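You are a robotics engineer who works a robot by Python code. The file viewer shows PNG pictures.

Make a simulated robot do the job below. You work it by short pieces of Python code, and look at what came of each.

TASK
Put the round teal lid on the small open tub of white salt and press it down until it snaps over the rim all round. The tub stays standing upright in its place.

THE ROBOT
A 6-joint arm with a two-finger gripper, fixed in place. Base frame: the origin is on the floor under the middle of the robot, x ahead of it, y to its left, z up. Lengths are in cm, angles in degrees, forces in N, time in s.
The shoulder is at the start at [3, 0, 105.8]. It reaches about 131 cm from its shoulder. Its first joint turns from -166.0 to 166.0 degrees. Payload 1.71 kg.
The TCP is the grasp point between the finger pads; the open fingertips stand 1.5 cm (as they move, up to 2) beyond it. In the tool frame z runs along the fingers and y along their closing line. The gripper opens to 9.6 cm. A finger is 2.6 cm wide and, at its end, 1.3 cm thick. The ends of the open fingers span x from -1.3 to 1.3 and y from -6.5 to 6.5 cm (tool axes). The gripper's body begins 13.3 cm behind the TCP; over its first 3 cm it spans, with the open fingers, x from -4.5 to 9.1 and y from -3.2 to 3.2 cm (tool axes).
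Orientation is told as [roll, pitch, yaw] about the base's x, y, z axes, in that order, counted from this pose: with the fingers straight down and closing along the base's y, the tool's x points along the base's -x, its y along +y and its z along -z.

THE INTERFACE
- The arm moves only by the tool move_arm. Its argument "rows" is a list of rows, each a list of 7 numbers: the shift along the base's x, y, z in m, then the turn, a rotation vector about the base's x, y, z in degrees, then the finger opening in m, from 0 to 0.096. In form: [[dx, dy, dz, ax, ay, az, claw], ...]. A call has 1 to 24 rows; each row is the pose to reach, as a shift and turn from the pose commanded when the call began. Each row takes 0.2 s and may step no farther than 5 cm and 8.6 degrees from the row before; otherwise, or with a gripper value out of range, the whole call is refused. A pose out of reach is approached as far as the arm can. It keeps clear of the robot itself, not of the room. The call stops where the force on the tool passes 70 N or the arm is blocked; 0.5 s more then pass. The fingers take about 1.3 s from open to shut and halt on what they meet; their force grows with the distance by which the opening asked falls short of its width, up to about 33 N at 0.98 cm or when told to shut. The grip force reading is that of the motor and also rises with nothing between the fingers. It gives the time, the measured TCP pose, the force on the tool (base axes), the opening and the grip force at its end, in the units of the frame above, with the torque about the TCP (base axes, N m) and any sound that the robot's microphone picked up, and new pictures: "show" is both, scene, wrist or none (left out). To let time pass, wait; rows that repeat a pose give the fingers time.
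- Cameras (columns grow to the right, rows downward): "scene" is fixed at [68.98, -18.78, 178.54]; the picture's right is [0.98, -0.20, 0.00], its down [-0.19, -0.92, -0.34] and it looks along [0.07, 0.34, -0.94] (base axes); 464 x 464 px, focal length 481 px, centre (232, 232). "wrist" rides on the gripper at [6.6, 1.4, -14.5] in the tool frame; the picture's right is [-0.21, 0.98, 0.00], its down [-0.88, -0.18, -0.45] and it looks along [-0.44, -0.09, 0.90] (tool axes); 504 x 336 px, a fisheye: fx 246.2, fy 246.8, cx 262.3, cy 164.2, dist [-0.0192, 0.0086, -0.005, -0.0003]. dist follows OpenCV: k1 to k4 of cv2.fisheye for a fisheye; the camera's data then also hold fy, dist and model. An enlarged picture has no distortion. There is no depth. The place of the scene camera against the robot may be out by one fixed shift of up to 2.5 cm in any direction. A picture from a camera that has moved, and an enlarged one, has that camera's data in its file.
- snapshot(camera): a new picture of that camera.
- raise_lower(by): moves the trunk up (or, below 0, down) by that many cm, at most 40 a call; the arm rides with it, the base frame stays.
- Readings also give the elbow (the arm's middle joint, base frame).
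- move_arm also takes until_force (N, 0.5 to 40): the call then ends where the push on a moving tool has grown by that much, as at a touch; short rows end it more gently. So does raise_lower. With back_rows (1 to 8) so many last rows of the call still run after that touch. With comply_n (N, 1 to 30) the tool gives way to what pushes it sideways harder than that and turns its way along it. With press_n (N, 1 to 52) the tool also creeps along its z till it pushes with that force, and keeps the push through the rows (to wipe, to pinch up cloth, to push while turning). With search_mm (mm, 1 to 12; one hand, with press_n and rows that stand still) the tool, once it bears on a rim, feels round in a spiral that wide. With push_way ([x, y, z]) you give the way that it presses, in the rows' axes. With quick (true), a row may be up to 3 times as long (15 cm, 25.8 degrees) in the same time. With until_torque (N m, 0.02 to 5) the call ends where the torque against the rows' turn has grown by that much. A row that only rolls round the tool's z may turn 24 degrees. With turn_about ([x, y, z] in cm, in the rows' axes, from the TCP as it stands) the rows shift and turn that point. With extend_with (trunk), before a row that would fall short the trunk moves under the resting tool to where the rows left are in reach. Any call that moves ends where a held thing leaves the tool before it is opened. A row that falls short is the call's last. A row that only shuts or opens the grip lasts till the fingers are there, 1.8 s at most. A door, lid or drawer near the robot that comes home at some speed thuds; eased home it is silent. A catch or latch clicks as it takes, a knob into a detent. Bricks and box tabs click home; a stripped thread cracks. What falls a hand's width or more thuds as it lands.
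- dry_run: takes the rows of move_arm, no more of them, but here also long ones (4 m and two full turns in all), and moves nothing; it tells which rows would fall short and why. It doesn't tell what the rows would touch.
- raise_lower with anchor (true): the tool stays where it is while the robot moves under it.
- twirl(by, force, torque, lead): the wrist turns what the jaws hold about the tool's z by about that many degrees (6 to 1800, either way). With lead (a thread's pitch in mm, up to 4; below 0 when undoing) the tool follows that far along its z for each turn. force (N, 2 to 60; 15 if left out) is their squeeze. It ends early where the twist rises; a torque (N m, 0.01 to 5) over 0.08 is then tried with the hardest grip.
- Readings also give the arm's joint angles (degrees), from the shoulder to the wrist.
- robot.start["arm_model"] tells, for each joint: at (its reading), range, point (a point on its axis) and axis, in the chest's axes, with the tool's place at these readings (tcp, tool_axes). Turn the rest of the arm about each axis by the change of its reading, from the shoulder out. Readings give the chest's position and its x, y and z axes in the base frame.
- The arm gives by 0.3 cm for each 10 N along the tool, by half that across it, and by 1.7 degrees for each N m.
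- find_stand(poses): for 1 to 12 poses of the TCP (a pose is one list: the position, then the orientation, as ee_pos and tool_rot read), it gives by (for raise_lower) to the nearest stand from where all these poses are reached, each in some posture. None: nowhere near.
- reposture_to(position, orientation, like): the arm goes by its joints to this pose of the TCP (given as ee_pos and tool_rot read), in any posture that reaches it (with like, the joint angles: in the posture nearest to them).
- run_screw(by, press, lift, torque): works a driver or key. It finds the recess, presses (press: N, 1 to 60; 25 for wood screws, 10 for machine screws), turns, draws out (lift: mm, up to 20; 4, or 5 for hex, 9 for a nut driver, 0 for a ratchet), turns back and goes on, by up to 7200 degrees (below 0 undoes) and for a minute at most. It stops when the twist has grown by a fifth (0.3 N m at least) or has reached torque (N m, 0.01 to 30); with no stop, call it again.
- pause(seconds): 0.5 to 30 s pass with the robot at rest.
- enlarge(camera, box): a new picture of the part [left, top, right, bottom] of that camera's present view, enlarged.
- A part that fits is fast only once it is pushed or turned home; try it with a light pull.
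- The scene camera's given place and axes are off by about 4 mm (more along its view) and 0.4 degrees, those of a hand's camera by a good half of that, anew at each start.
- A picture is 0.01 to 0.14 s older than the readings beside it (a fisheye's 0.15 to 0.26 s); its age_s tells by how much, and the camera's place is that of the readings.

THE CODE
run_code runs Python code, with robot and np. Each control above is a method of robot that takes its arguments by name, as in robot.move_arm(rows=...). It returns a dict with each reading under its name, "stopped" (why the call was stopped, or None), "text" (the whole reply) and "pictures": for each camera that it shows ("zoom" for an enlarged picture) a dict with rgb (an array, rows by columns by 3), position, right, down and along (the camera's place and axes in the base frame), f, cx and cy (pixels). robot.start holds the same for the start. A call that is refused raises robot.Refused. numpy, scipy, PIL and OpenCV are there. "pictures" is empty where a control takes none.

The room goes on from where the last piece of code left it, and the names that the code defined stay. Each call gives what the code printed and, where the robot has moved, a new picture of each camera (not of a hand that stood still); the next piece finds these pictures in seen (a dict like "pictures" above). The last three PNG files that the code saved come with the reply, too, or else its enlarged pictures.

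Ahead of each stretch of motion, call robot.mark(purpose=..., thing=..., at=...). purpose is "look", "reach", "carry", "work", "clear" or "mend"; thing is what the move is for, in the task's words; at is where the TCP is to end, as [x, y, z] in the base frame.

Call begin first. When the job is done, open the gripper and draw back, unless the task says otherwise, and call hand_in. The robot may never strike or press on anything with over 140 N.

Request:
begin()

```text
The code runs in /workdir/runs/start0.
time: 0.0
ee_pos: [47.97, 24.93, 114.25]
tool_rot: [0.0, 0.0, -0.1]
ft_force: [0.5, 0.3, -0.7]
wrist_torque: [0.01, -0.01, -0.02]
grip_width: 9.63
grasp_force: 0.0
joint angles: [-30.2, -4.5, 0.0, 109.4, -0.4, 89.3, 30.2]
elbow: [-0.4, -2.01, 155.72]
trunk travel left (down, up): [-22.5, 16.5]
chest position: [1.67, -0.02, 105.6]
chest axes: [[0.9999, -0.0002, -0.0156], [0.0002, 1.0, 0.0], [0.0156, 0.0, 0.9999]]
at 0 s; pictures: scene, wrist
```

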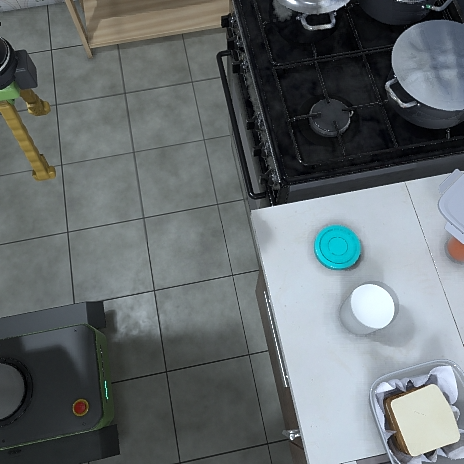

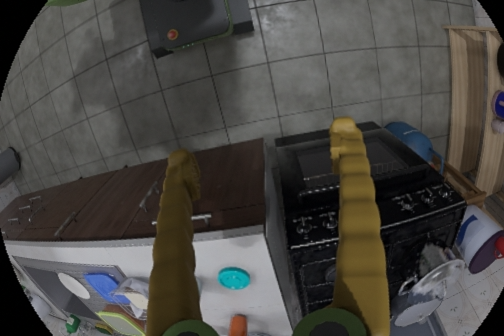

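```python
s=robot.start
print({k:v for k,v in s.items() if k not in('pictures',)})
for c,p in s['pictures'].items():
    print(c,{k:v for k,v in p.items() if k!='rgb'})
z1=robot.enlarge(camera='scene',box=[295,210,425,340])
z2=robot.enlarge(camera='scene',box=[330,270,408,348])
z3=robot.enlarge(camera='scene',box=[300,208,378,286])
for z in (z1,z2,z3):
    print({k:v for k,v in z['pictures']['zoom'].items() if k!='rgb'}, z['pictures']['zoom']['rgb'].shape)
```

```text
{'stopped': None, 'text': 'time: 0.0\nee_pos: [47.97, 24.93, 114.25]\ntool_rot: [0.0, 0.0, -0.1]\nft_force: [0.5, 0.3, -0.7]\nwrist_torque: [0.01, -0.01, -0.02]\ngrip_width: 9.63\ngrasp_force: 0.0\njoint angles: [-30.2, -4.5, 0.0, 109.4, -0.4, 89.3, 30.2]\nelbow: [-0.4, -2.01, 155.72]\ntrunk travel left (down, up): [-22.5, 16.5]\nchest position: [1.67, -0.02, 105.6]\nchest axes: [[0.9999, -0.0002, -0.0156], [0.0002, 1.0, 0.0], [0.0156, 0.0, 0.9999]]', 'time': 0.0, 'ee_pos': [47.97, 24.93, 114.25], 'tool_rot': [0.0, 0.0, -0.1], 'ft_force': [0.5, 0.3, -0.7], 'wrist_torque': [0.01, -0.01, -0.02], 'grip_width': 9.63, 'grasp_force': 0.0, 'joint angles': [-30.2, -4.5, 0.0, 109.4, -0.4, 89.3, 30.2], 'elbow': [-0.4, -2.01, 155.72], 'trunk travel left (down, up)': [-22.5, 16.5], 'chest position': [1.67, -0.02, 105.6], 'chest axes': [[0.9999, -0.0002, -0.0156], [0.0002, 1.0, 0.0], [0.0156, 0.0, 0.9999]], 'arm_model': {'at': [-30.17, -4.5, 0.0, 109.43, -0.38, 89.26, 30.17], 'range': [[-164.0, 164.0], [-52.0, 84.0], [0.0, 0.0], [28.0, 167.0], [-164.0, 164.0], [-115.0, 115.0], [-172.0, 172.0]], 'point': [[1.63, 0.0, -17.74], [1.35, 0.0, 0.06], [0.1, -0.6, 14.97], [-2.81, -1.97, 49.77], [35.0, 19.87, 35.03], [43.64, 24.89, 35.17], [43.84, 24.9, 28.67]], 'axis': [[0.0156, 0.0, -0.9999], [0.0, 0.0, 0.0], [0.0, 0.0, 0.0],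 [0.0, 0.0, 0.0], [0.8644, 0.5026, 0.0135], [-0.5024, 0.8645, -0.0143], [0.0301, 0.0009, -0.9996]], 'slides': [False, False, False, False, False, False, False], 'tcp': [44.4, 24.91, 9.98], 'tool_axes': [[-0.9996, 0.0, -0.0301], [0.0, 1.0, 0.0009], [0.0301, 0.0009, -0.9996]]}}
scene {'position': array([ 68.98, -18.78, 178.54]), 'right': array([ 0.9795, -0.2013,  0.    ]), 'down': array([-0.1891, -0.9202, -0.3428]), 'along': array([ 0.069 ,  0.3358, -0.9394]), 'f': 480.8, 'cx': 232.0, 'cy': 232.0, 'age_s': 0.075}
wrist {'position': array([ 41.38,  26.29, 128.81]), 'right': array([2.071e-01, 9.783e-01, 6.000e-04]), 'down': array([ 0.8765, -0.1858,  0.444 ]), 'along': array([ 0.4345, -0.0914, -0.896 ]), 'f': 246.2, 'cx': 262.3, 'cy': 164.2, 'fy': 246.8, 'dist': array([-0.0192,  0.0086, -0.005 , -0.0003]), 'model': 'fisheye', 'age_s': 0.195}
{'position': array([ 68.98, -18.78, 178.54]), 'right': array([ 0.9795, -0.2013,  0.    ]), 'down': array([-0.1891, -0.9202, -0.3428]), 'along': array([ 0.069 ,  0.3358, -0.9394]), 'f': 1716.1, 'cx': -224.9, 'cy': 78.5, 'age_s': 0.075} (464, 464, 3)
{'position': array([ 68.98, -18.78, 178.54]), 'right': array([ 0.9795, -0.2013,  0.    ]), 'down': array([-0.1891, -0.9202, -0.3428]), 'along': array([ 0.069 ,  0.3358, -0.9394]), 'f': 2860.2, 'cx': -583.0, 'cy': -226.1, 'age_s': 0.075} (464, 464, 3)
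{'position': array([ 68.98, -18.78, 178.54]), 'right': array([ 0.9795, -0.2013,  0.    ]), 'down': array([-0.1891, -0.9202, -0.3428]), 'along': array([ 0.069 ,  0.3358, -0.9394]), 'f': 2860.2, 'cx': -404.5, 'cy': 142.8, 'age_s': 0.075} (464, 464, 3)
at 0 s; pictures: 002_zoom.png, 003_zoom.png, 004_zoom.png
```

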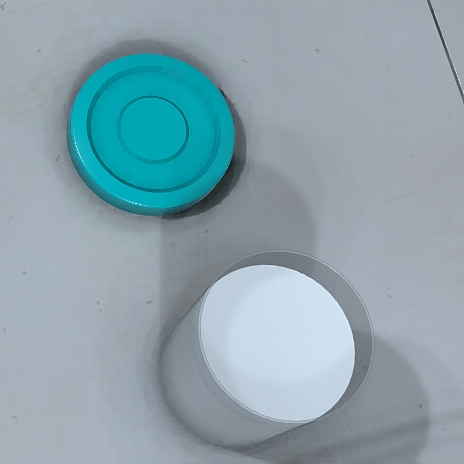

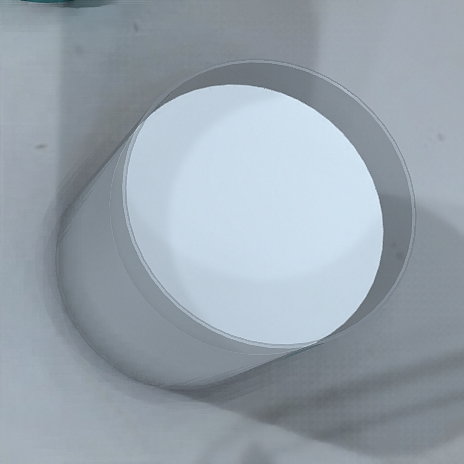

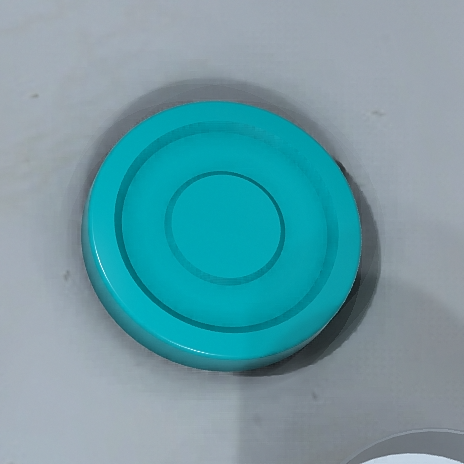

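```python
Z={'s1':z1['pictures']['zoom'],'stub':z2['pictures']['zoom'],'slid':z3['pictures']['zoom']}
w1=robot.enlarge(camera='wrist',box=[205,250,265,310])
w2=robot.enlarge(camera='wrist',box=[100,200,300,336])
Z['w0lid']=w1['pictures']['zoom'];Z['w0']=w2['pictures']['zoom']
for z in (w1,w2):
    print({k:v for k,v in z['pictures']['zoom'].items() if k!='rgb'}, z['pictures']['zoom']['rgb'].shape)
```

```text
{'position': array([ 41.38,  26.29, 128.81]), 'right': array([2.071e-01, 9.783e-01, 6.000e-04]), 'down': array([ 0.8765, -0.1858,  0.444 ]), 'along': array([ 0.4345, -0.0914, -0.896 ]), 'f': 1533.5, 'cx': 451.2, 'cy': -556.8, 'age_s': 0.195} (504, 504, 3)
{'position': array([ 41.38,  26.29, 128.81]), 'right': array([2.071e-01, 9.783e-01, 6.000e-04]), 'down': array([ 0.8765, -0.1858,  0.444 ]), 'along': array([ 0.4345, -0.0914, -0.896 ]), 'f': 420.6, 'cx': 424.7, 'cy': -3.6, 'age_s': 0.195} (504, 504, 3)
at 0 s; pictures: 005_zoom.png, 006_zoom.png
```

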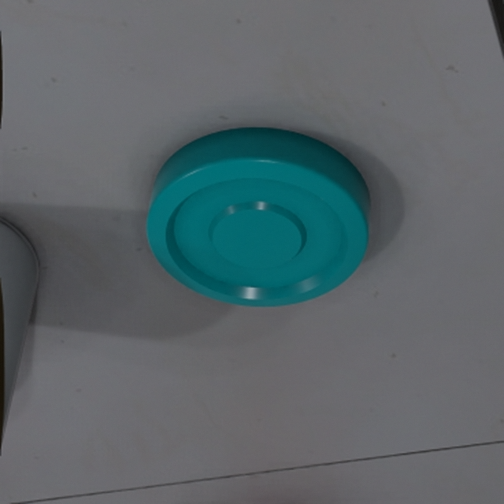

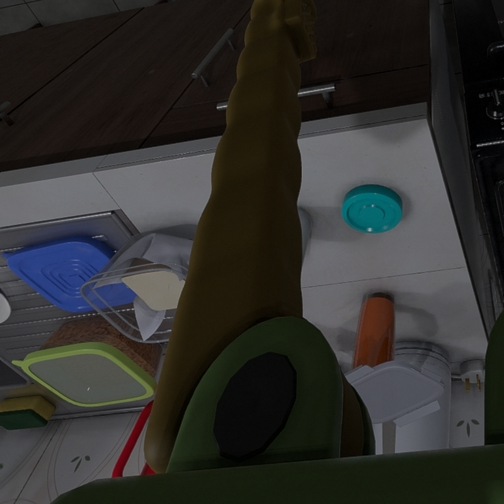

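```python
import cv2
from PIL import Image
from scipy.optimize import least_squares
def ray(p,u,v):
    if p.get('model')=='fisheye':
        K=np.array([[p['f'],0,p['cx']],[0,p['fy'],p['cy']],[0,0,1.]])
        xy=cv2.fisheye.undistortPoints(np.array([[[u,v]]],float),K,np.array(p['dist'],float))[0,0]
    else: xy=((u-p['cx'])/p['f'],(v-p['cy'])/p['f'])
    d=xy[0]*np.array(p['right'])+xy[1]*np.array(p['down'])+np.array(p['along'])
    return d/np.linalg.norm(d)
def onz(p,u,v,z):
    d=ray(p,u,v);o=np.array(p['position']);return o+d*(z-o[2])/d[2]
def proj(p,X):
    X=np.atleast_2d(X)-np.array(p['position'])
    c=np.stack([X@p['right'],X@p['down'],X@p['along']],1)
    if p.get('model')=='fisheye':
        K=np.array([[p['f'],0,p['cx']],[0,p['fy'],p['cy']],[0,0,1.]])
        return cv2.fisheye.distortPoints((c[:,:2]/c[:,2:])[None],K,np.array(p['dist'],float))[0]
    return c[:,:2]/c[:,2:]*p['f']+[p['cx'],p['cy']]
def tri(obs):
    A=np.zeros((3,3));b=np.zeros(3)
    for p,u,v in obs:
        d=ray(p,u,v);M=np.eye(3)-np.outer(d,d);A+=M;b+=M@np.array(p['position'])
    X=np.linalg.solve(A,b)
    return X,[np.linalg.norm(np.cross(X-np.array(p['position']),ray(p,u,v))) for p,u,v in obs]
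X,r=tri([(Z['slid'],225,226),(Z['w0lid'],257,238)]);print(X,r)
for z in (X[2]-2,X[2],X[2]+2):
    print(z,'scene',onz(Z['slid'],225,226,z),np.linalg.norm(onz(Z['slid'],88,226,z)-onz(Z['slid'],361,226,z)),'wrist',onz(Z['w0lid'],257,238,z),np.linalg.norm(onz(Z['w0lid'],147,232,z)-onz(Z['w0lid'],369,232,z)))
for z in range(86,106,2):
    print(z,onz(Z['stub'],269,204,z),np.linalg.norm(onz(Z['stub'],123,204,z)-onz(Z['stub'],416,204,z)))
```

```text
[95.87093646  6.70539006 86.82340937] [np.float64(0.10544754590351291), np.float64(0.1054475459035225)]
84.82340936623949 scene [96.52889622  7.35248739 84.82340937] 9.421799355723707 wrist [98.35218044  5.70941566 84.82340937] 9.535785521622476
86.82340936623949 scene [95.94097692  6.79479559 86.82340937] 9.220729314826821 wrist [95.76174642  6.64518195 86.82340937] 9.102208589005938
88.82340936623949 scene [95.35305762  6.23710378 88.82340937] 9.019659273929934 wrist [93.1713124   7.58094824 88.82340937] 8.668631656389412
86 [100.01557377  -5.94304597  86.        ] 9.566148844757327
88 [99.34482439 -6.22048176 88.        ] 9.359402597842331
90 [98.67407501 -6.49791755 90.        ] 9.152656350927307
92 [98.00332563 -6.77535334 92.        ] 8.945910104012297
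94 [97.33257625 -7.05278913 94.        ] 8.739163857097287
96 [96.66182688 -7.33022492 96.        ] 8.532417610182291
98 [95.9910775  -7.60766071 98.        ] 8.325671363267281
100 [ 95.32032812  -7.8850965  100.        ] 8.118925116352283
102 [ 94.64957874  -8.16253229 102.        ] 7.912178869437274
104 [ 93.97882936  -8.43996808 104.        ] 7.705432622522278
at 0 s; pictures: none, as the robot has not moved
```

```python
from scipy.ndimage import map_coordinates, gaussian_filter
def circ(c,r,n=180,a0=0,a1=360):
    a=np.radians(np.linspace(a0,a1,n,endpoint=False))
    return np.array(c)+r*np.stack([np.cos(a),np.sin(a),0*a],1)
def overlay(p,circs,name,scale=2,gain=1.0):
    im=cv2.resize(np.clip(p['rgb'].astype(float)*gain,0,255).astype(np.uint8),None,fx=scale,fy=scale,interpolation=cv2.INTER_CUBIC)
    for C,col in circs:
        for u,v in proj(p,C): cv2.circle(im,(int(round(u*scale*16)),int(round(v*scale*16))),14,col,-1,cv2.LINE_AA,4)
    Image.fromarray(im).save(name)
def fitc(p,pts,z):
    P=np.array([onz(p,u,v,z) for u,v in pts])[:,:2]
    f=least_squares(lambda q:np.linalg.norm(P-q[:2],axis=1)-q[2],[*P.mean(0),4])
    return f.x,np.abs(f.fun).max()
rim=[(123,190),(416,216),(260,59),(280,348),(143,115),(330,340),(350,92),(160,289)]
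bot=[(57,255),(65,300),(100,352),(150,383),(200,388)]
for z in (92,93,94,95,96,97): print(z,fitc(Z['stub'],rim,z))
print('bot',fitc(Z['stub'],bot,85))
rows=[[0.478,-0.182,-0.12,0,0,0,0.096],[0.478,-0.182,-0.28,0,0,0,0.096],[0.495,-0.32,-0.12,0,0,0,0.096],[0.495,-0.32,-0.20,0,0,0,0.096]]
print(robot.dry_run(rows=rows)['text'])
Image.fromarray(cv2.resize(Z['stub']['rgb'],None,fx=2,fy=2,interpolation=cv2.INTER_CUBIC)).save('a.png')
```

```text
92 (array([98.02230375, -6.67809855,  4.45783965]), np.float64(0.02998587758206739))
93 (array([97.68670976, -6.81794026,  4.40632775]), np.float64(0.029639380256263337))
94 (array([97.35111577, -6.95778196,  4.35481586]), np.float64(0.029292882904765172))
95 (array([97.01552178, -7.09762367,  4.30330396]), np.float64(0.02894638567864849))
96 (array([96.67992779, -7.23746538,  4.25179206]), np.float64(0.02859988834601701))
97 (array([96.3443338 , -7.37730709,  4.20028016]), np.float64(0.028253391001951123))
bot (array([96.82792676, -7.17848429,  3.96390403]), np.float64(0.02228748074814746))
every row is in reach
at 0 s; pictures: scene, wrist, a.png
```

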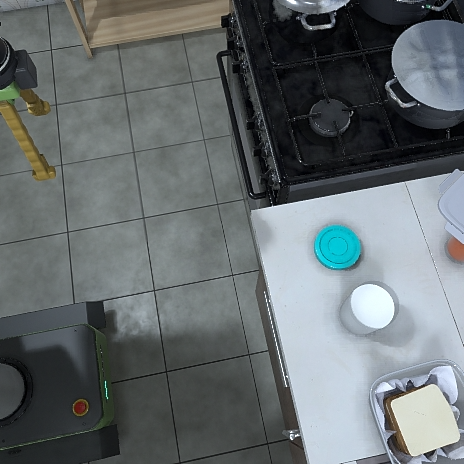

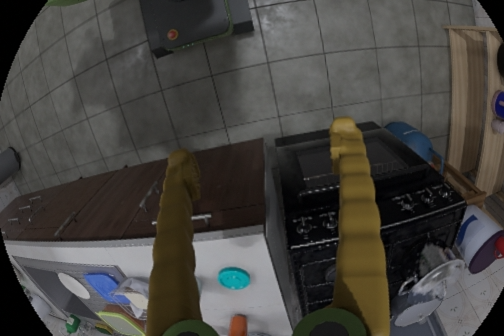

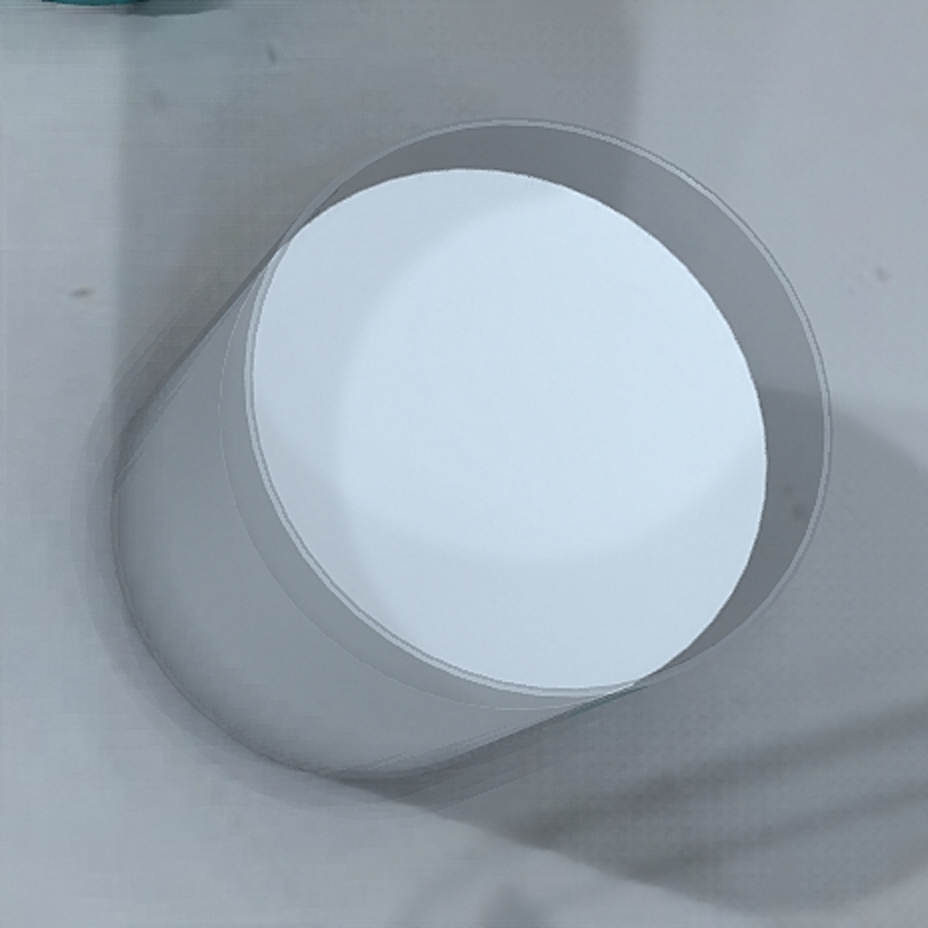

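```python
from scipy.spatial.transform import Rotation as Rot
def line_rows(d,rv=(0,0,0),g=0.096,step=4.0,n=None,ease=True):
    d=np.array(d,float);rv=np.array(rv,float)
    if n is None: n=max(2,int(np.ceil(np.linalg.norm(d)/step*(1.5 if ease else 1))))
    rows=[]
    for i in range(1,n+1):
        t=i/n; s=t*t*(3-2*t) if ease else t
        rows.append([*(d*s/100),*(rv*s),g])
    return rows
def bez_rows(P,n,g=0.096,rv=(0,0,0)):
    from math import comb
    P=np.array(P,float);k=len(P)-1
    ts=np.linspace(0,1,400)
    C=sum(comb(k,j)*((1-ts)**(k-j)*ts**j)[:,None]*P[j] for j in range(k+1))
    L=np.r_[0,np.cumsum(np.linalg.norm(np.diff(C,axis=0),axis=1))]
    rows=[]
    for i in range(1,n+1):
        t=i/n;s=t*t*(3-2*t)
        q=np.array([np.interp(s*L[-1],L,C[:,j]) for j in range(3)])-P[0]
        rows.append([*(q/100),*(np.array(rv)*s),g])
    return [[float(x) for x in r] for r in rows]
p0=np.array(s['ee_pos']);tgt=np.array([95.6,6.7,101.0])
rows=bez_rows([p0,[88,9.5,114],tgt],18)
print(robot.dry_run(rows=rows)['text'])
robot.mark(purpose='reach',thing='round teal lid',at=[95.8,6.7,86.8])
r=robot.move_arm(rows=rows,show='both');print(r['text'])
```

```text
every row is in reach
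time: 4.8
ee_pos: [95.52, 6.67, 101.25]
tool_rot: [0.0, 0.0, -0.1]
ft_force: [-0.8, 0.3, 0.9]
wrist_torque: [0.02, -0.01, 0.0]
grip_width: 9.63
grasp_force: 0.1
joint angles: [-4.2, 46.7, 0.0, 105.3, 0.0, 89.2, 4.2]
elbow: [39.3, 2.47, 139.9]
joints allow a turn about the tool's z of: [160.0, -170.0]
trunk travel left (down, up): [-22.5, 16.5]
chest position: [1.68, -0.02, 105.6]
chest axes: [[0.9999, -0.0001, -0.0157], [0.0001, 1.0, -0.0001], [0.0157, 0.0, 0.9999]]
at 5 s; pictures: scene, wrist
```

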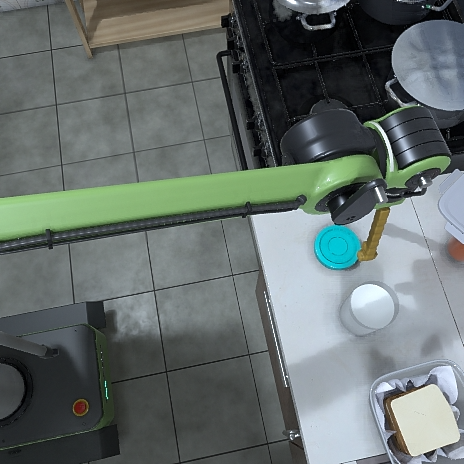

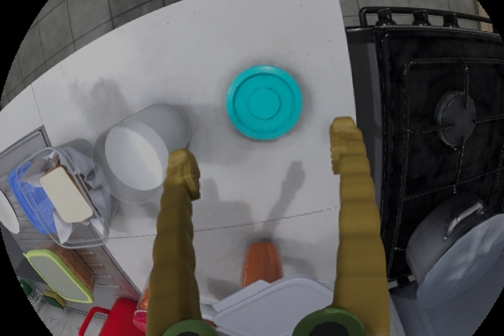

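```python
def zoom(cam,box,key):
    p=robot.enlarge(camera=cam,box=box)['pictures']['zoom'];Z[key]=p
    print(key,{k:v for k,v in p.items() if k!='rgb'});return p
Z['w1']=seen['wrist'];Z['sc1']=seen['scene']
zoom('wrist',[215,55,313,153],'w1lid')
zoom('wrist',[85,95,201,211],'w1tub')
zoom('scene',[330,195,410,275],'s1fing');
```

```text
w1lid {'position': array([ 88.9 ,   8.02, 115.66]), 'right': array([ 2.051e-01,  9.787e-01, -6.000e-04]), 'down': array([ 0.8776, -0.1836,  0.4429]), 'along': array([ 0.4333, -0.0914, -0.8965]), 'f': 1150.6, 'cx': 242.9, 'cy': 556.2, 'age_s': 0.18}
w1tub {'position': array([ 88.9 ,   8.02, 115.66]), 'right': array([ 2.051e-01,  9.787e-01, -6.000e-04]), 'down': array([ 0.8776, -0.1836,  0.4429]), 'along': array([ 0.4333, -0.0914, -0.8965]), 'f': 755.1, 'cx': 696.1, 'cy': 297.6, 'age_s': 0.18}
s1fing {'position': array([ 68.98, -18.78, 178.54]), 'right': array([ 0.9795, -0.2013,  0.    ]), 'down': array([-0.1891, -0.9202, -0.3428]), 'along': array([ 0.069 ,  0.3358, -0.9394]), 'f': 2788.7, 'cx': -568.4, 'cy': 214.6, 'age_s': 0.093}
at 5 s; pictures: 012_zoom.png, 013_zoom.png, 014_zoom.png
```

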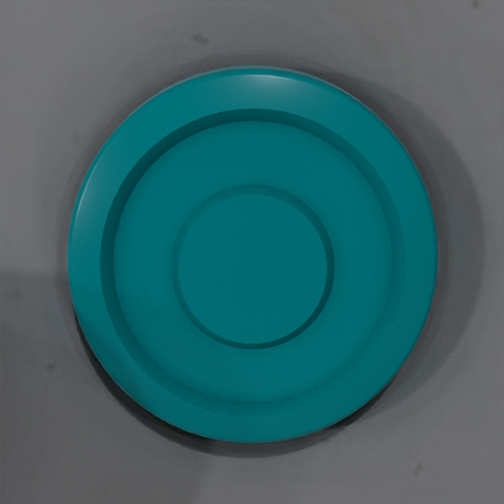

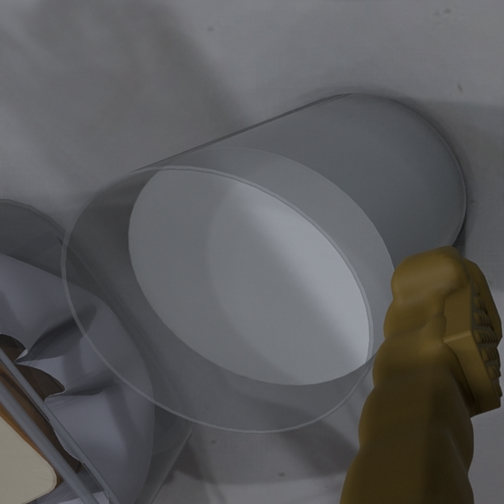

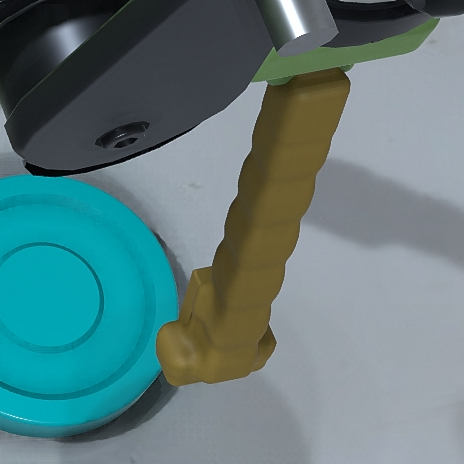

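```python
print(tri([(Z['w1lid'],253,268),(Z['w0lid'],257,238)]))
print(tri([(Z['w1lid'],253,268),(Z['slid'],225,226)]))
def teal_contour(p):
    im=p['rgb'].astype(float)
    t=(im[...,1]+im[...,2])/2-im[...,0]
    t=t/(im.sum(2)/3+5)
    t=gaussian_filter(t,0.7)
    big=cv2.resize(t,None,fx=4,fy=4,interpolation=cv2.INTER_LINEAR)
    m=(big>0.6).astype(np.uint8)
    cs,_=cv2.findContours(m,cv2.RETR_EXTERNAL,cv2.CHAIN_APPROX_NONE)
    c=max(cs,key=cv2.contourArea)[:,0,:].astype(float)
    return (c[::12]+0.5)/4
for k in ('w1lid','w0lid','slid'):
    c=teal_contour(Z[k]);Z[k]['c']=c
    print(k,len(c),c.min(0),c.max(0))
for z in (85.5,86,86.5,87,87.5):
    print(z,fitc(Z['w1lid'],Z['w1lid']['c'],z))
rimw=[(62,265),(90,198),(165,167),(250,182),(330,240),(372,325),(350,392),(255,432),(170,412),(100,358)]
for z in (94,95,95.5,96,97): print(z,fitc(Z['w1tub'],rimw,z),fitc(Z['stub'],rim,z))
for k,nm in(('w1tub','a.png'),('w1lid','b.png'),('w0lid','c.png')):
    overlay(Z[k],[],nm,gain=1.6)
```

```text
(array([94.91340201,  6.97224197, 87.48481406]), [np.float64(0.019409362426979382), np.float64(0.019409362426981724)])
(array([95.48412699,  6.85932349, 86.8774298 ]), [np.float64(0.43689245724887465), np.float64(0.43689245724884207)])
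w1lid 352 [67.625 67.875] [437.875 442.875]
w0lid 197 [146.875 127.625] [368.375 306.125]
slid 260 [ 85.375 100.875] [361.125 370.625]
85.5 (array([95.36741213,  6.9033265 ,  4.81360894]), np.float64(0.025008455058703305))
86 (array([95.26019376,  6.92183899,  4.73380773]), np.float64(0.024593858649284428))
86.5 (array([95.15297539,  6.94035148,  4.65400652]), np.float64(0.024179262236293297))
87 (array([95.04575702,  6.95886397,  4.57420531]), np.float64(0.02376466583063852))
87.5 (array([94.93853865,  6.97737647,  4.4944041 ]), np.float64(0.023350069420088992))
94 (array([96.69839189, -9.34701858,  4.79334038]), np.float64(0.059411105267675346)) (array([97.35111577, -6.95778196,  4.35481586]), np.float64(0.029292882904765172))
95 (array([96.33835533, -8.54521717,  4.5720412 ]), np.float64(0.05666821023435986)) (array([97.01552178, -7.09762367,  4.30330396]), np.float64(0.02894638567864849))
95.5 (array([96.15833705, -8.14431646,  4.4613916 ]), np.float64(0.055296762693839874)) (array([96.84772479, -7.16754453,  4.27754801]), np.float64(0.028773137042191088))
96 (array([95.97831877, -7.74341576,  4.35074201]), np.float64(0.053925315149283115)) (array([96.67992779, -7.23746538,  4.25179206]), np.float64(0.02859988834601701))
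97 (array([95.61828221, -6.94161435,  4.12944282]), np.float64(0.05118242011964913)) (array([96.3443338 , -7.37730709,  4.20028016]), np.float64(0.028253391001951123))
at 5 s; pictures: a.png, b.png, c.png
```

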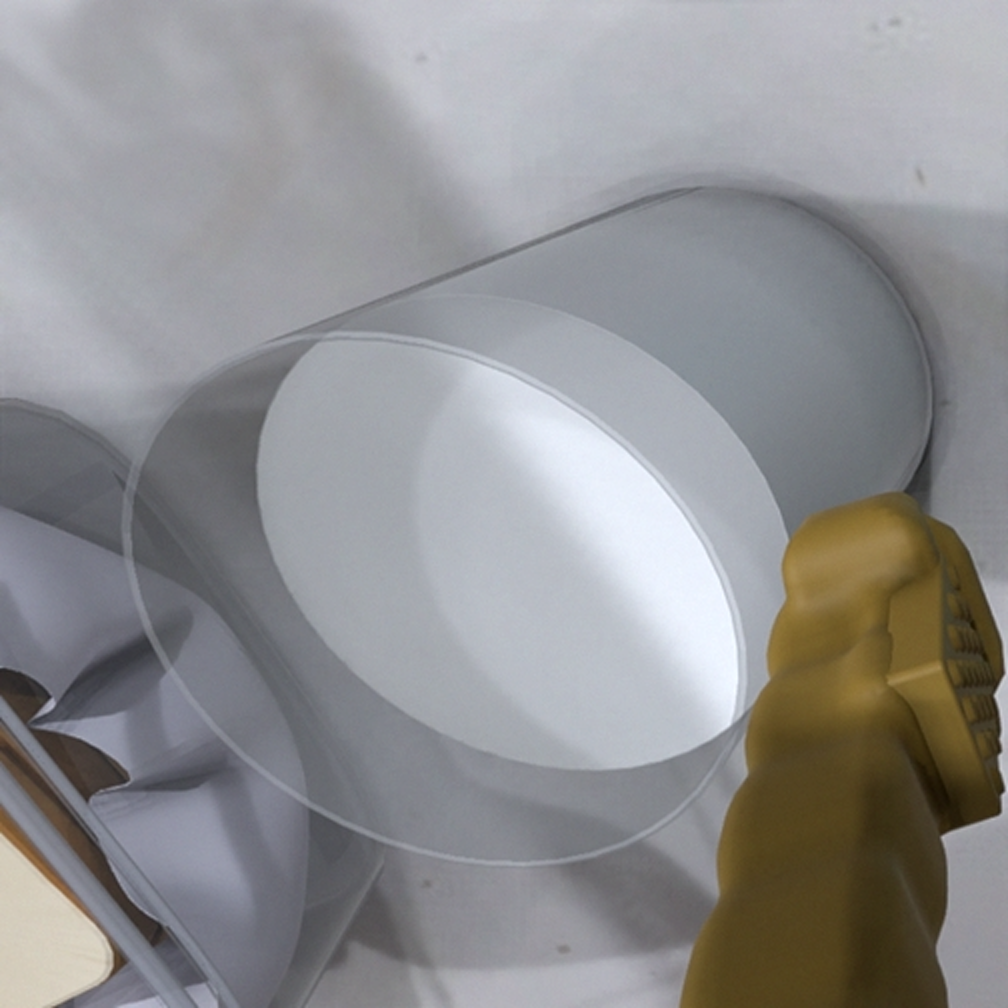

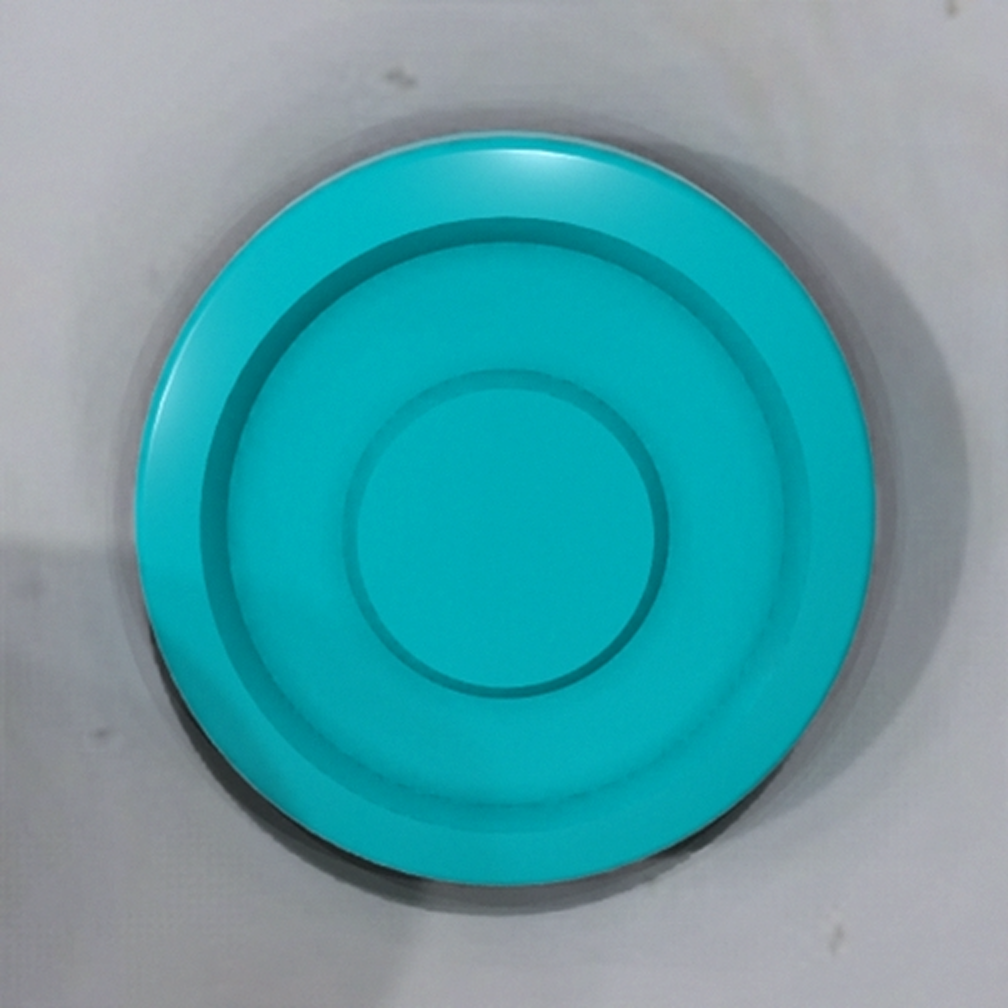

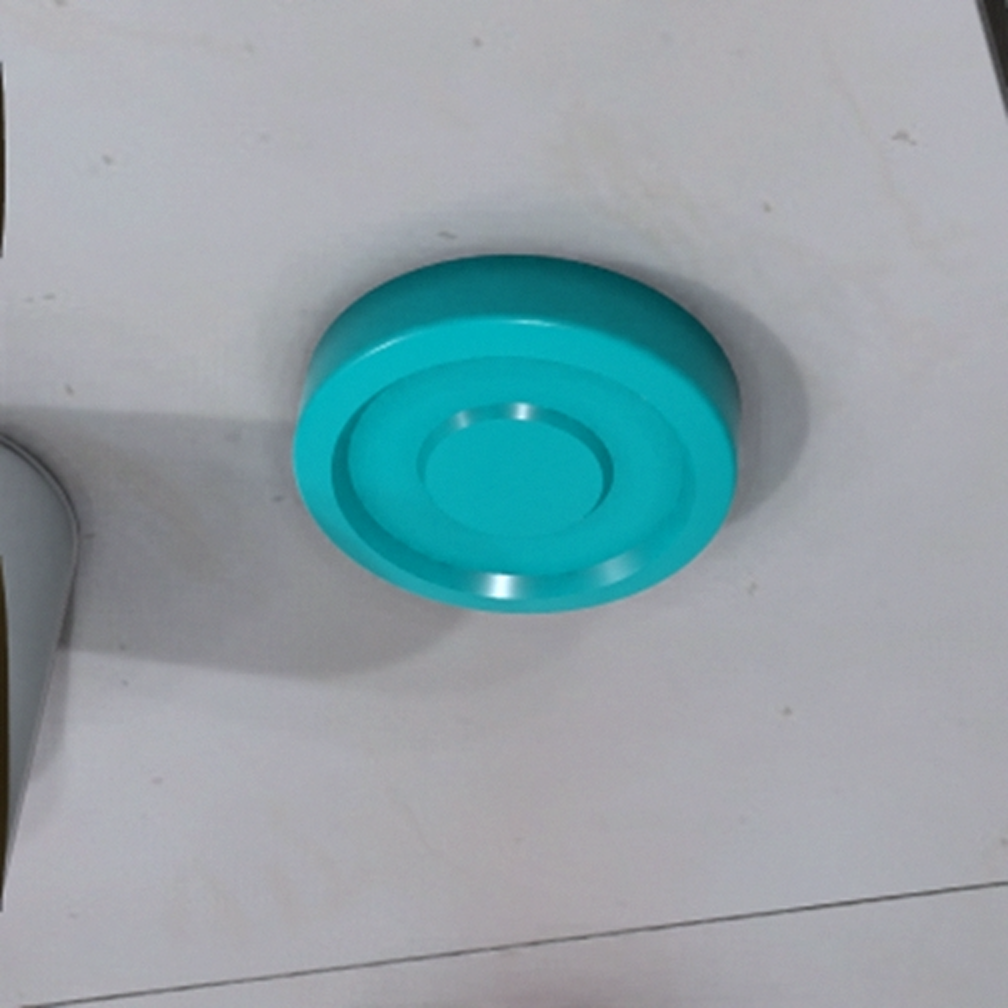

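```python
cur=np.array(r['ee_pos'])
d=np.array([94.9,6.97,91.0])-cur
r=robot.move_arm(rows=line_rows(d,n=6),show='both');print(r['text'])
Z['w2']=r['pictures']['wrist']
zoom('wrist',[170,40,370,240],'w2lid')
zoom('wrist',[20,100,190,270],'w2tub')
zoom('scene',[295,200,395,300],'s2');
```

```text
time: 6.3
ee_pos: [94.82, 6.97, 91.08]
tool_rot: [0.0, 0.0, -0.1]
ft_force: [0.8, -1.2, 0.7]
wrist_torque: [-0.03, 0.04, 0.0]
grip_width: 9.63
grasp_force: 0.1
joint angles: [-4.4, 50.7, 0.0, 115.4, 0.0, 89.2, 4.4]
elbow: [41.49, 2.84, 137.44]
joints allow a turn about the tool's z of: [160.0, -170.0]
trunk travel left (down, up): [-22.5, 16.5]
chest position: [1.71, -0.02, 105.6]
chest axes: [[0.9999, -0.0001, -0.016], [0.0001, 1.0, -0.0001], [0.016, 0.0001, 0.9999]]
w2lid {'position': array([ 88.13,   8.37, 105.41]), 'right': array([ 2.067e-01,  9.784e-01, -5.000e-04]), 'down': array([ 0.8775, -0.1851,  0.4423]), 'along': array([ 0.4327, -0.0918, -0.8968]), 'f': 525.8, 'cx': 229.6, 'cy': 319.6, 'age_s': 0.208}
w2tub {'position': array([ 88.13,   8.37, 105.41]), 'right': array([ 2.067e-01,  9.784e-01, -5.000e-04]), 'down': array([ 0.8775, -0.1851,  0.4423]), 'along': array([ 0.4327, -0.0918, -0.8968]), 'f': 341.2, 'cx': 607.4, 'cy': 193.1, 'age_s': 0.208}
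s2 {'position': array([ 68.98, -18.78, 178.54]), 'right': array([ 0.9795, -0.2013,  0.    ]), 'down': array([-0.1891, -0.9202, -0.3428]), 'along': array([ 0.069 ,  0.3358, -0.9394]), 'f': 2231.0, 'cx': -292.3, 'cy': 148.5, 'age_s': 0.054}
at 6 s; pictures: scene, wrist, 016_zoom.png, 017_zoom.png, 018_zoom.png
```

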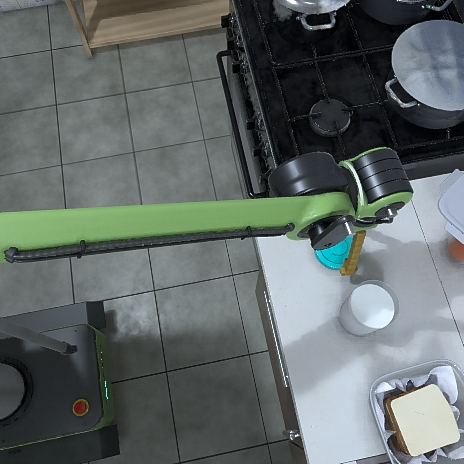

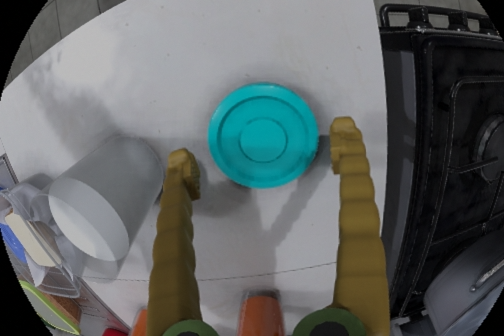

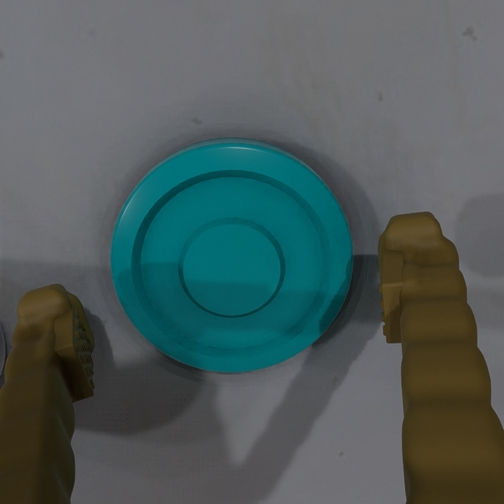

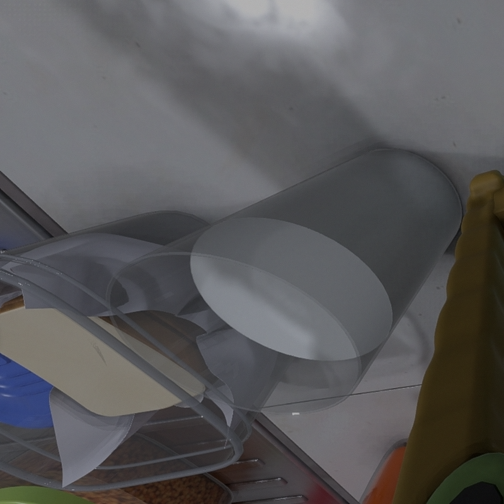

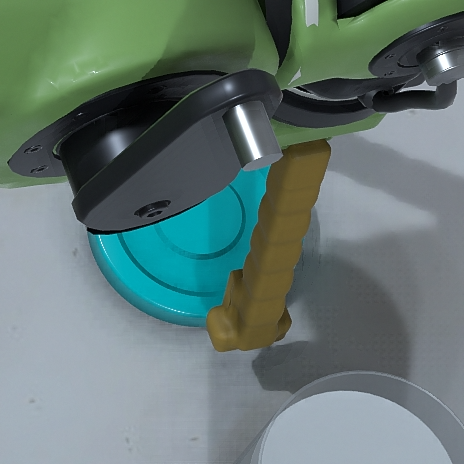

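```python
print(tri([(Z['w1lid'],253,269),(Z['w2lid'],231.5,269)]))
print(tri([(Z['w0lid'],257,238),(Z['w2lid'],231.5,269)]))
Z['w2lid']['c']=teal_contour(Z['w2lid'])
for z in (86,86.5,87,87.5):
    print(z,fitc(Z['w1lid'],Z['w1lid']['c'],z),fitc(Z['w2lid'],Z['w2lid']['c'],z))
zoom('wrist',[155,135,225,205],'fL');zoom('wrist',[310,105,380,175],'fR')
T=np.array(r['ee_pos'])
for k,sg,nm in(('fL',-1,'a.png'),('fR',1,'b.png')):
    pts=[T+[dx,sg*4.815,dz] for dx in np.linspace(-1.3,1.3,9) for dz in (-1.5,0,1.5)]+[T+[dx,sg*y,-1.5] for dx in(-1.3,1.3) for y in np.linspace(4.8,6.5,8)]
    overlay(Z[k],[(np.array(pts),(255,0,0))],nm,gain=1.8)
rim2=[(107,290),(125,265),(190,252),(280,280),(345,335),(360,375),(335,403),(270,411),(150,352)]
for z in (95.5,96,96.5,97): print(z,fitc(Z['w2tub'],rim2,z),fitc(Z['w1tub'],rimw,z))
zoom('wrist',[30,150,150,285],'w2tubb')
overlay(Z['w2tubb'],[],'c.png',gain=1.8)
```

```text
(array([95.15691023,  6.9502421 , 86.49567443]), [np.float64(0.0012389679170426529), np.float64(0.0012389679170378063)])
(array([94.73543524,  7.02656879, 87.61959046]), [np.float64(0.010054579967973085), np.float64(0.010054579967976734)])
86 (array([95.26019376,  6.92183899,  4.73380773]), np.float64(0.024593858649284428)) (array([95.34229297,  6.92786206,  4.74995953]), np.float64(0.03098117597232175))
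86.5 (array([95.15297539,  6.94035148,  4.65400652]), np.float64(0.024179262236293297)) (array([95.1565049 ,  6.96501142,  4.62760096]), np.float64(0.030183103406777434))
87 (array([95.04575702,  6.95886397,  4.57420531]), np.float64(0.02376466583063852)) (array([94.97071683,  7.00216077,  4.5052424 ]), np.float64(0.02938503084446431))
87.5 (array([94.93853865,  6.97737647,  4.4944041 ]), np.float64(0.023350069420088992)) (array([94.78492876,  7.03931012,  4.38288383]), np.float64(0.02858695829505642))
fL {'position': array([ 88.13,   8.37, 105.41]), 'right': array([ 2.067e-01,  9.784e-01, -5.000e-04]), 'down': array([ 0.8775, -0.1851,  0.4423]), 'along': array([ 0.4327, -0.0918, -0.8968]), 'f': 1577.3, 'cx': 744.9, 'cy': 211.2, 'age_s': 0.208}
fR {'position': array([ 88.13,   8.37, 105.41]), 'right': array([ 2.067e-01,  9.784e-01, -5.000e-04]), 'down': array([ 0.8775, -0.1851,  0.4423]), 'along': array([ 0.4327, -0.0918, -0.8968]), 'f': 1496.9, 'cx': -293.9, 'cy': 416.3, 'age_s': 0.208}
95.5 (array([96.57386792, -8.82093868,  4.55702909]), np.float64(0.344406329617418)) (array([96.15833705, -8.14431646,  4.4613916 ]), np.float64(0.055296762693839874))
96 (array([96.14784027, -7.95358557,  4.32710835]), np.float64(0.32702962355967724)) (array([95.97831877, -7.74341576,  4.35074201]), np.float64(0.053925315149283115))
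96.5 (array([95.72181263, -7.08623246,  4.09718761]), np.float64(0.3096529160754762)) (array([95.79830049, -7.34251505,  4.24009242]), np.float64(0.052553867580093616))
97 (array([95.29578499, -6.21887935,  3.86726686]), np.float64(0.29227620952768296)) (array([95.61828221, -6.94161435,  4.12944282]), np.float64(0.05118242011964913))
w2tubb {'position': array([ 88.13,   8.37, 105.41]), 'right': array([ 2.067e-01,  9.784e-01, -5.000e-04]), 'down': array([ 0.8775, -0.1851,  0.4423]), 'along': array([ 0.4327, -0.0918, -0.8968]), 'f': 425.9, 'cx': 713.9, 'cy': 85.1, 'age_s': 0.208}
at 6 s; pictures: a.png, b.png, c.png
```

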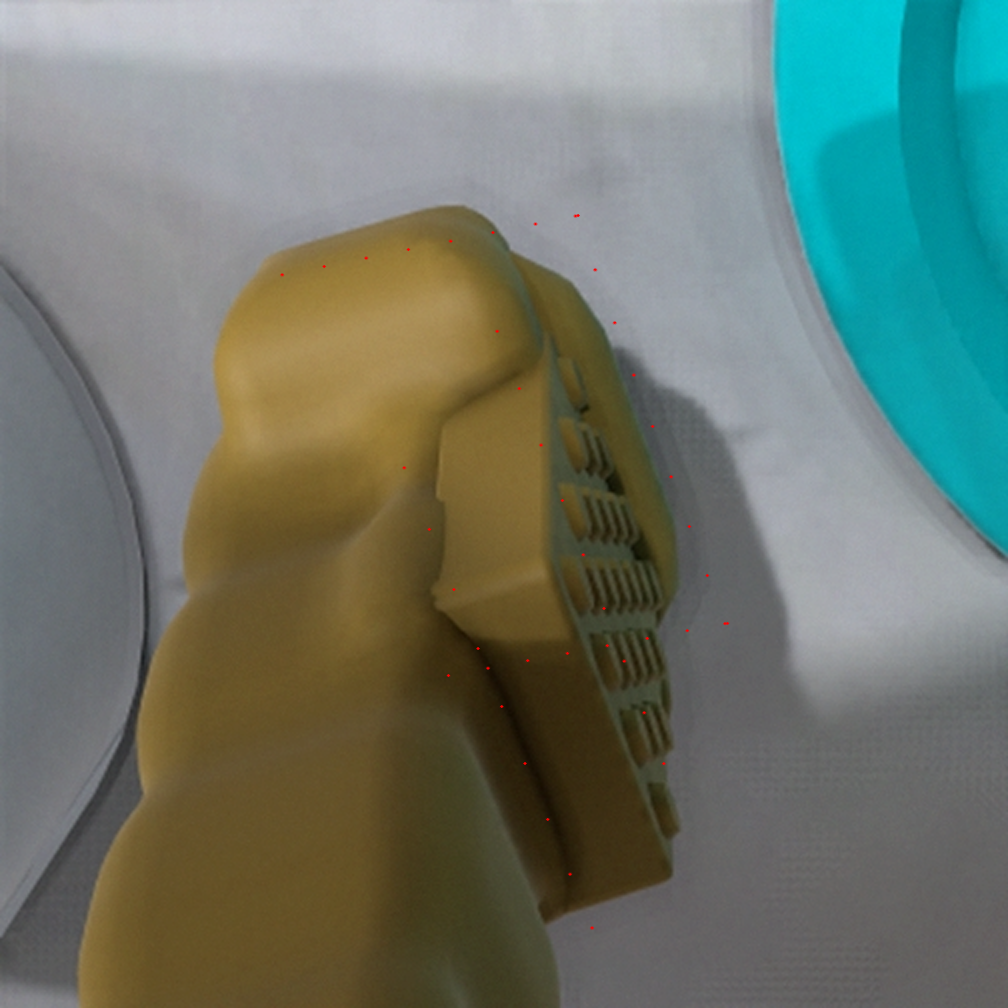

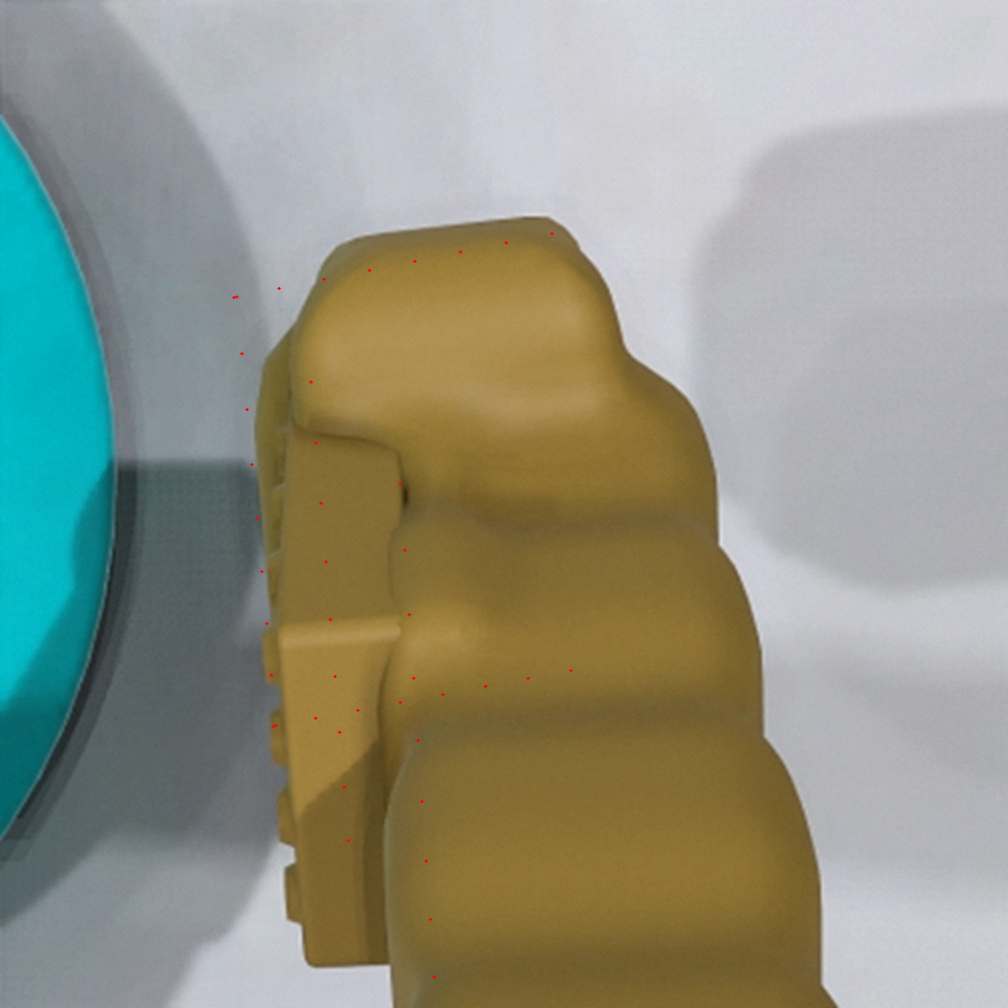

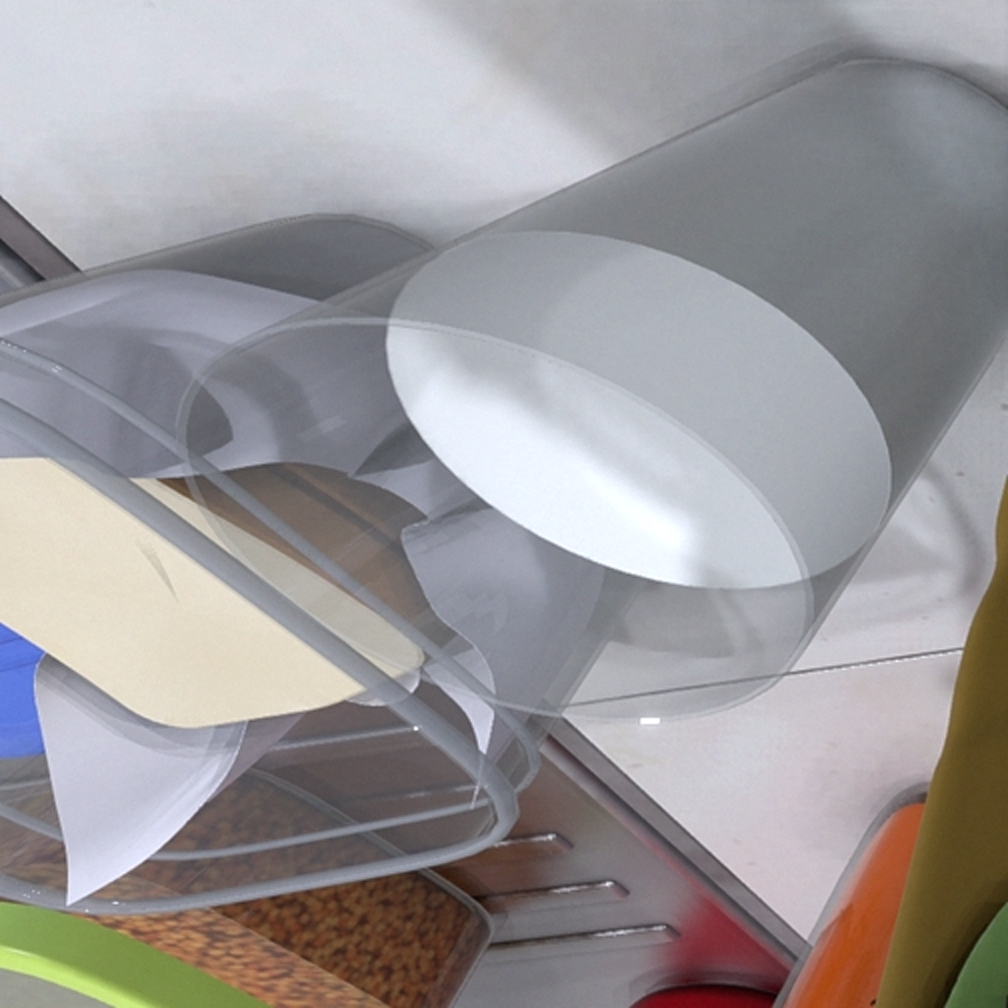

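```python
def sym(pL,a,pR,b,w):
    o=np.array(pL['position']);dl=ray(pL,*a);dr=ray(pR,*b)
    f=least_squares(lambda q:(o+q[1]*dr)-(o+q[0]*dl)-np.array([0.0017*2*w,2*w,0]),[15,15])
    return (o+f.x[0]*dl+o+f.x[1]*dr)/2-T,f.fun
for a,b in (((550,570),(282,630)),((668,875),(308,965)),((437,600),(400,625))):
    for w in (4.815,4.9,5.0):
        print(w,sym(Z['fL'],np.array(a)/2,Z['fR'],np.array(b)/2,w))
# radial profiles of lid in both views
zoom('wrist',[200,73,326,199],'w2lidb')
def radial(p,c,z,rs,angs):
    im=p['rgb'].astype(float)
    out=[]
    for a in np.radians(angs):
        P=np.stack([c[0]+rs*np.cos(a),c[1]+rs*np.sin(a),z+0*rs],1)
        uv=proj(p,P)-0.5
        out.append(np.stack([map_coordinates(im[...,k],[uv[:,1],uv[:,0]],order=1) for k in range(3)],1))
    return np.array(out)
rs=np.arange(1.2,5.2,0.008);angs=np.arange(0,360,0.75)
ims=[radial(Z[k],(95.155,6.95),86.5,rs,angs) for k in('w1lid','w2lidb')]
Image.fromarray(np.clip(np.concatenate(ims,1)*1.7,0,255).astype(np.uint8)).save('a.png')
overlay(Z['w2lidb'],[],'b.png',gain=1.6)
```

```text
4.815 (array([ 0.06753768, -0.22621503, -0.07680343]), array([-0.04870401, -0.00021761, -0.02282014]))
4.9 (array([ 0.18682962, -0.25492288, -0.33112913]), array([-0.04956379, -0.00022145, -0.02322299]))
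5.0 (array([ 0.32717309, -0.28869681, -0.63033586]), array([-0.0505753 , -0.00022597, -0.02369693]))
4.815 (array([ 2.06208839, -0.24694347, -0.09242022]), array([ 1.01747271e-02, -3.20122164e-05,  6.17807792e-03]))
4.9 (array([ 2.21659047, -0.27601724, -0.34702162]), array([ 1.03543434e-02, -3.25757000e-05,  6.28714032e-03]))
5.0 (array([ 2.39835762, -0.31022167, -0.64655267]), array([ 1.05656565e-02, -3.32407030e-05,  6.41544935e-03]))
4.815 (array([-0.63973775, -0.06001477,  1.5695829 ]), array([-8.42935842e-03,  5.29158220e-06, -3.99732866e-03]))
4.9 (array([-0.53293146, -0.08578865,  1.34432112]), array([-8.57816528e-03,  5.38487729e-06, -4.06788999e-03]))
5.0 (array([-0.407277  , -0.11611087,  1.07930727]), array([-8.75323217e-03,  5.49463622e-06, -4.15090331e-03]))
w2lidb {'position': array([ 88.13,   8.37, 105.41]), 'right': array([ 2.067e-01,  9.784e-01, -5.000e-04]), 'down': array([ 0.8775, -0.1851,  0.4423]), 'along': array([ 0.4327, -0.0918, -0.8968]), 'f': 914.4, 'cx': 248.9, 'cy': 367.5, 'age_s': 0.208}
at 6 s; pictures: a.png, b.png
```

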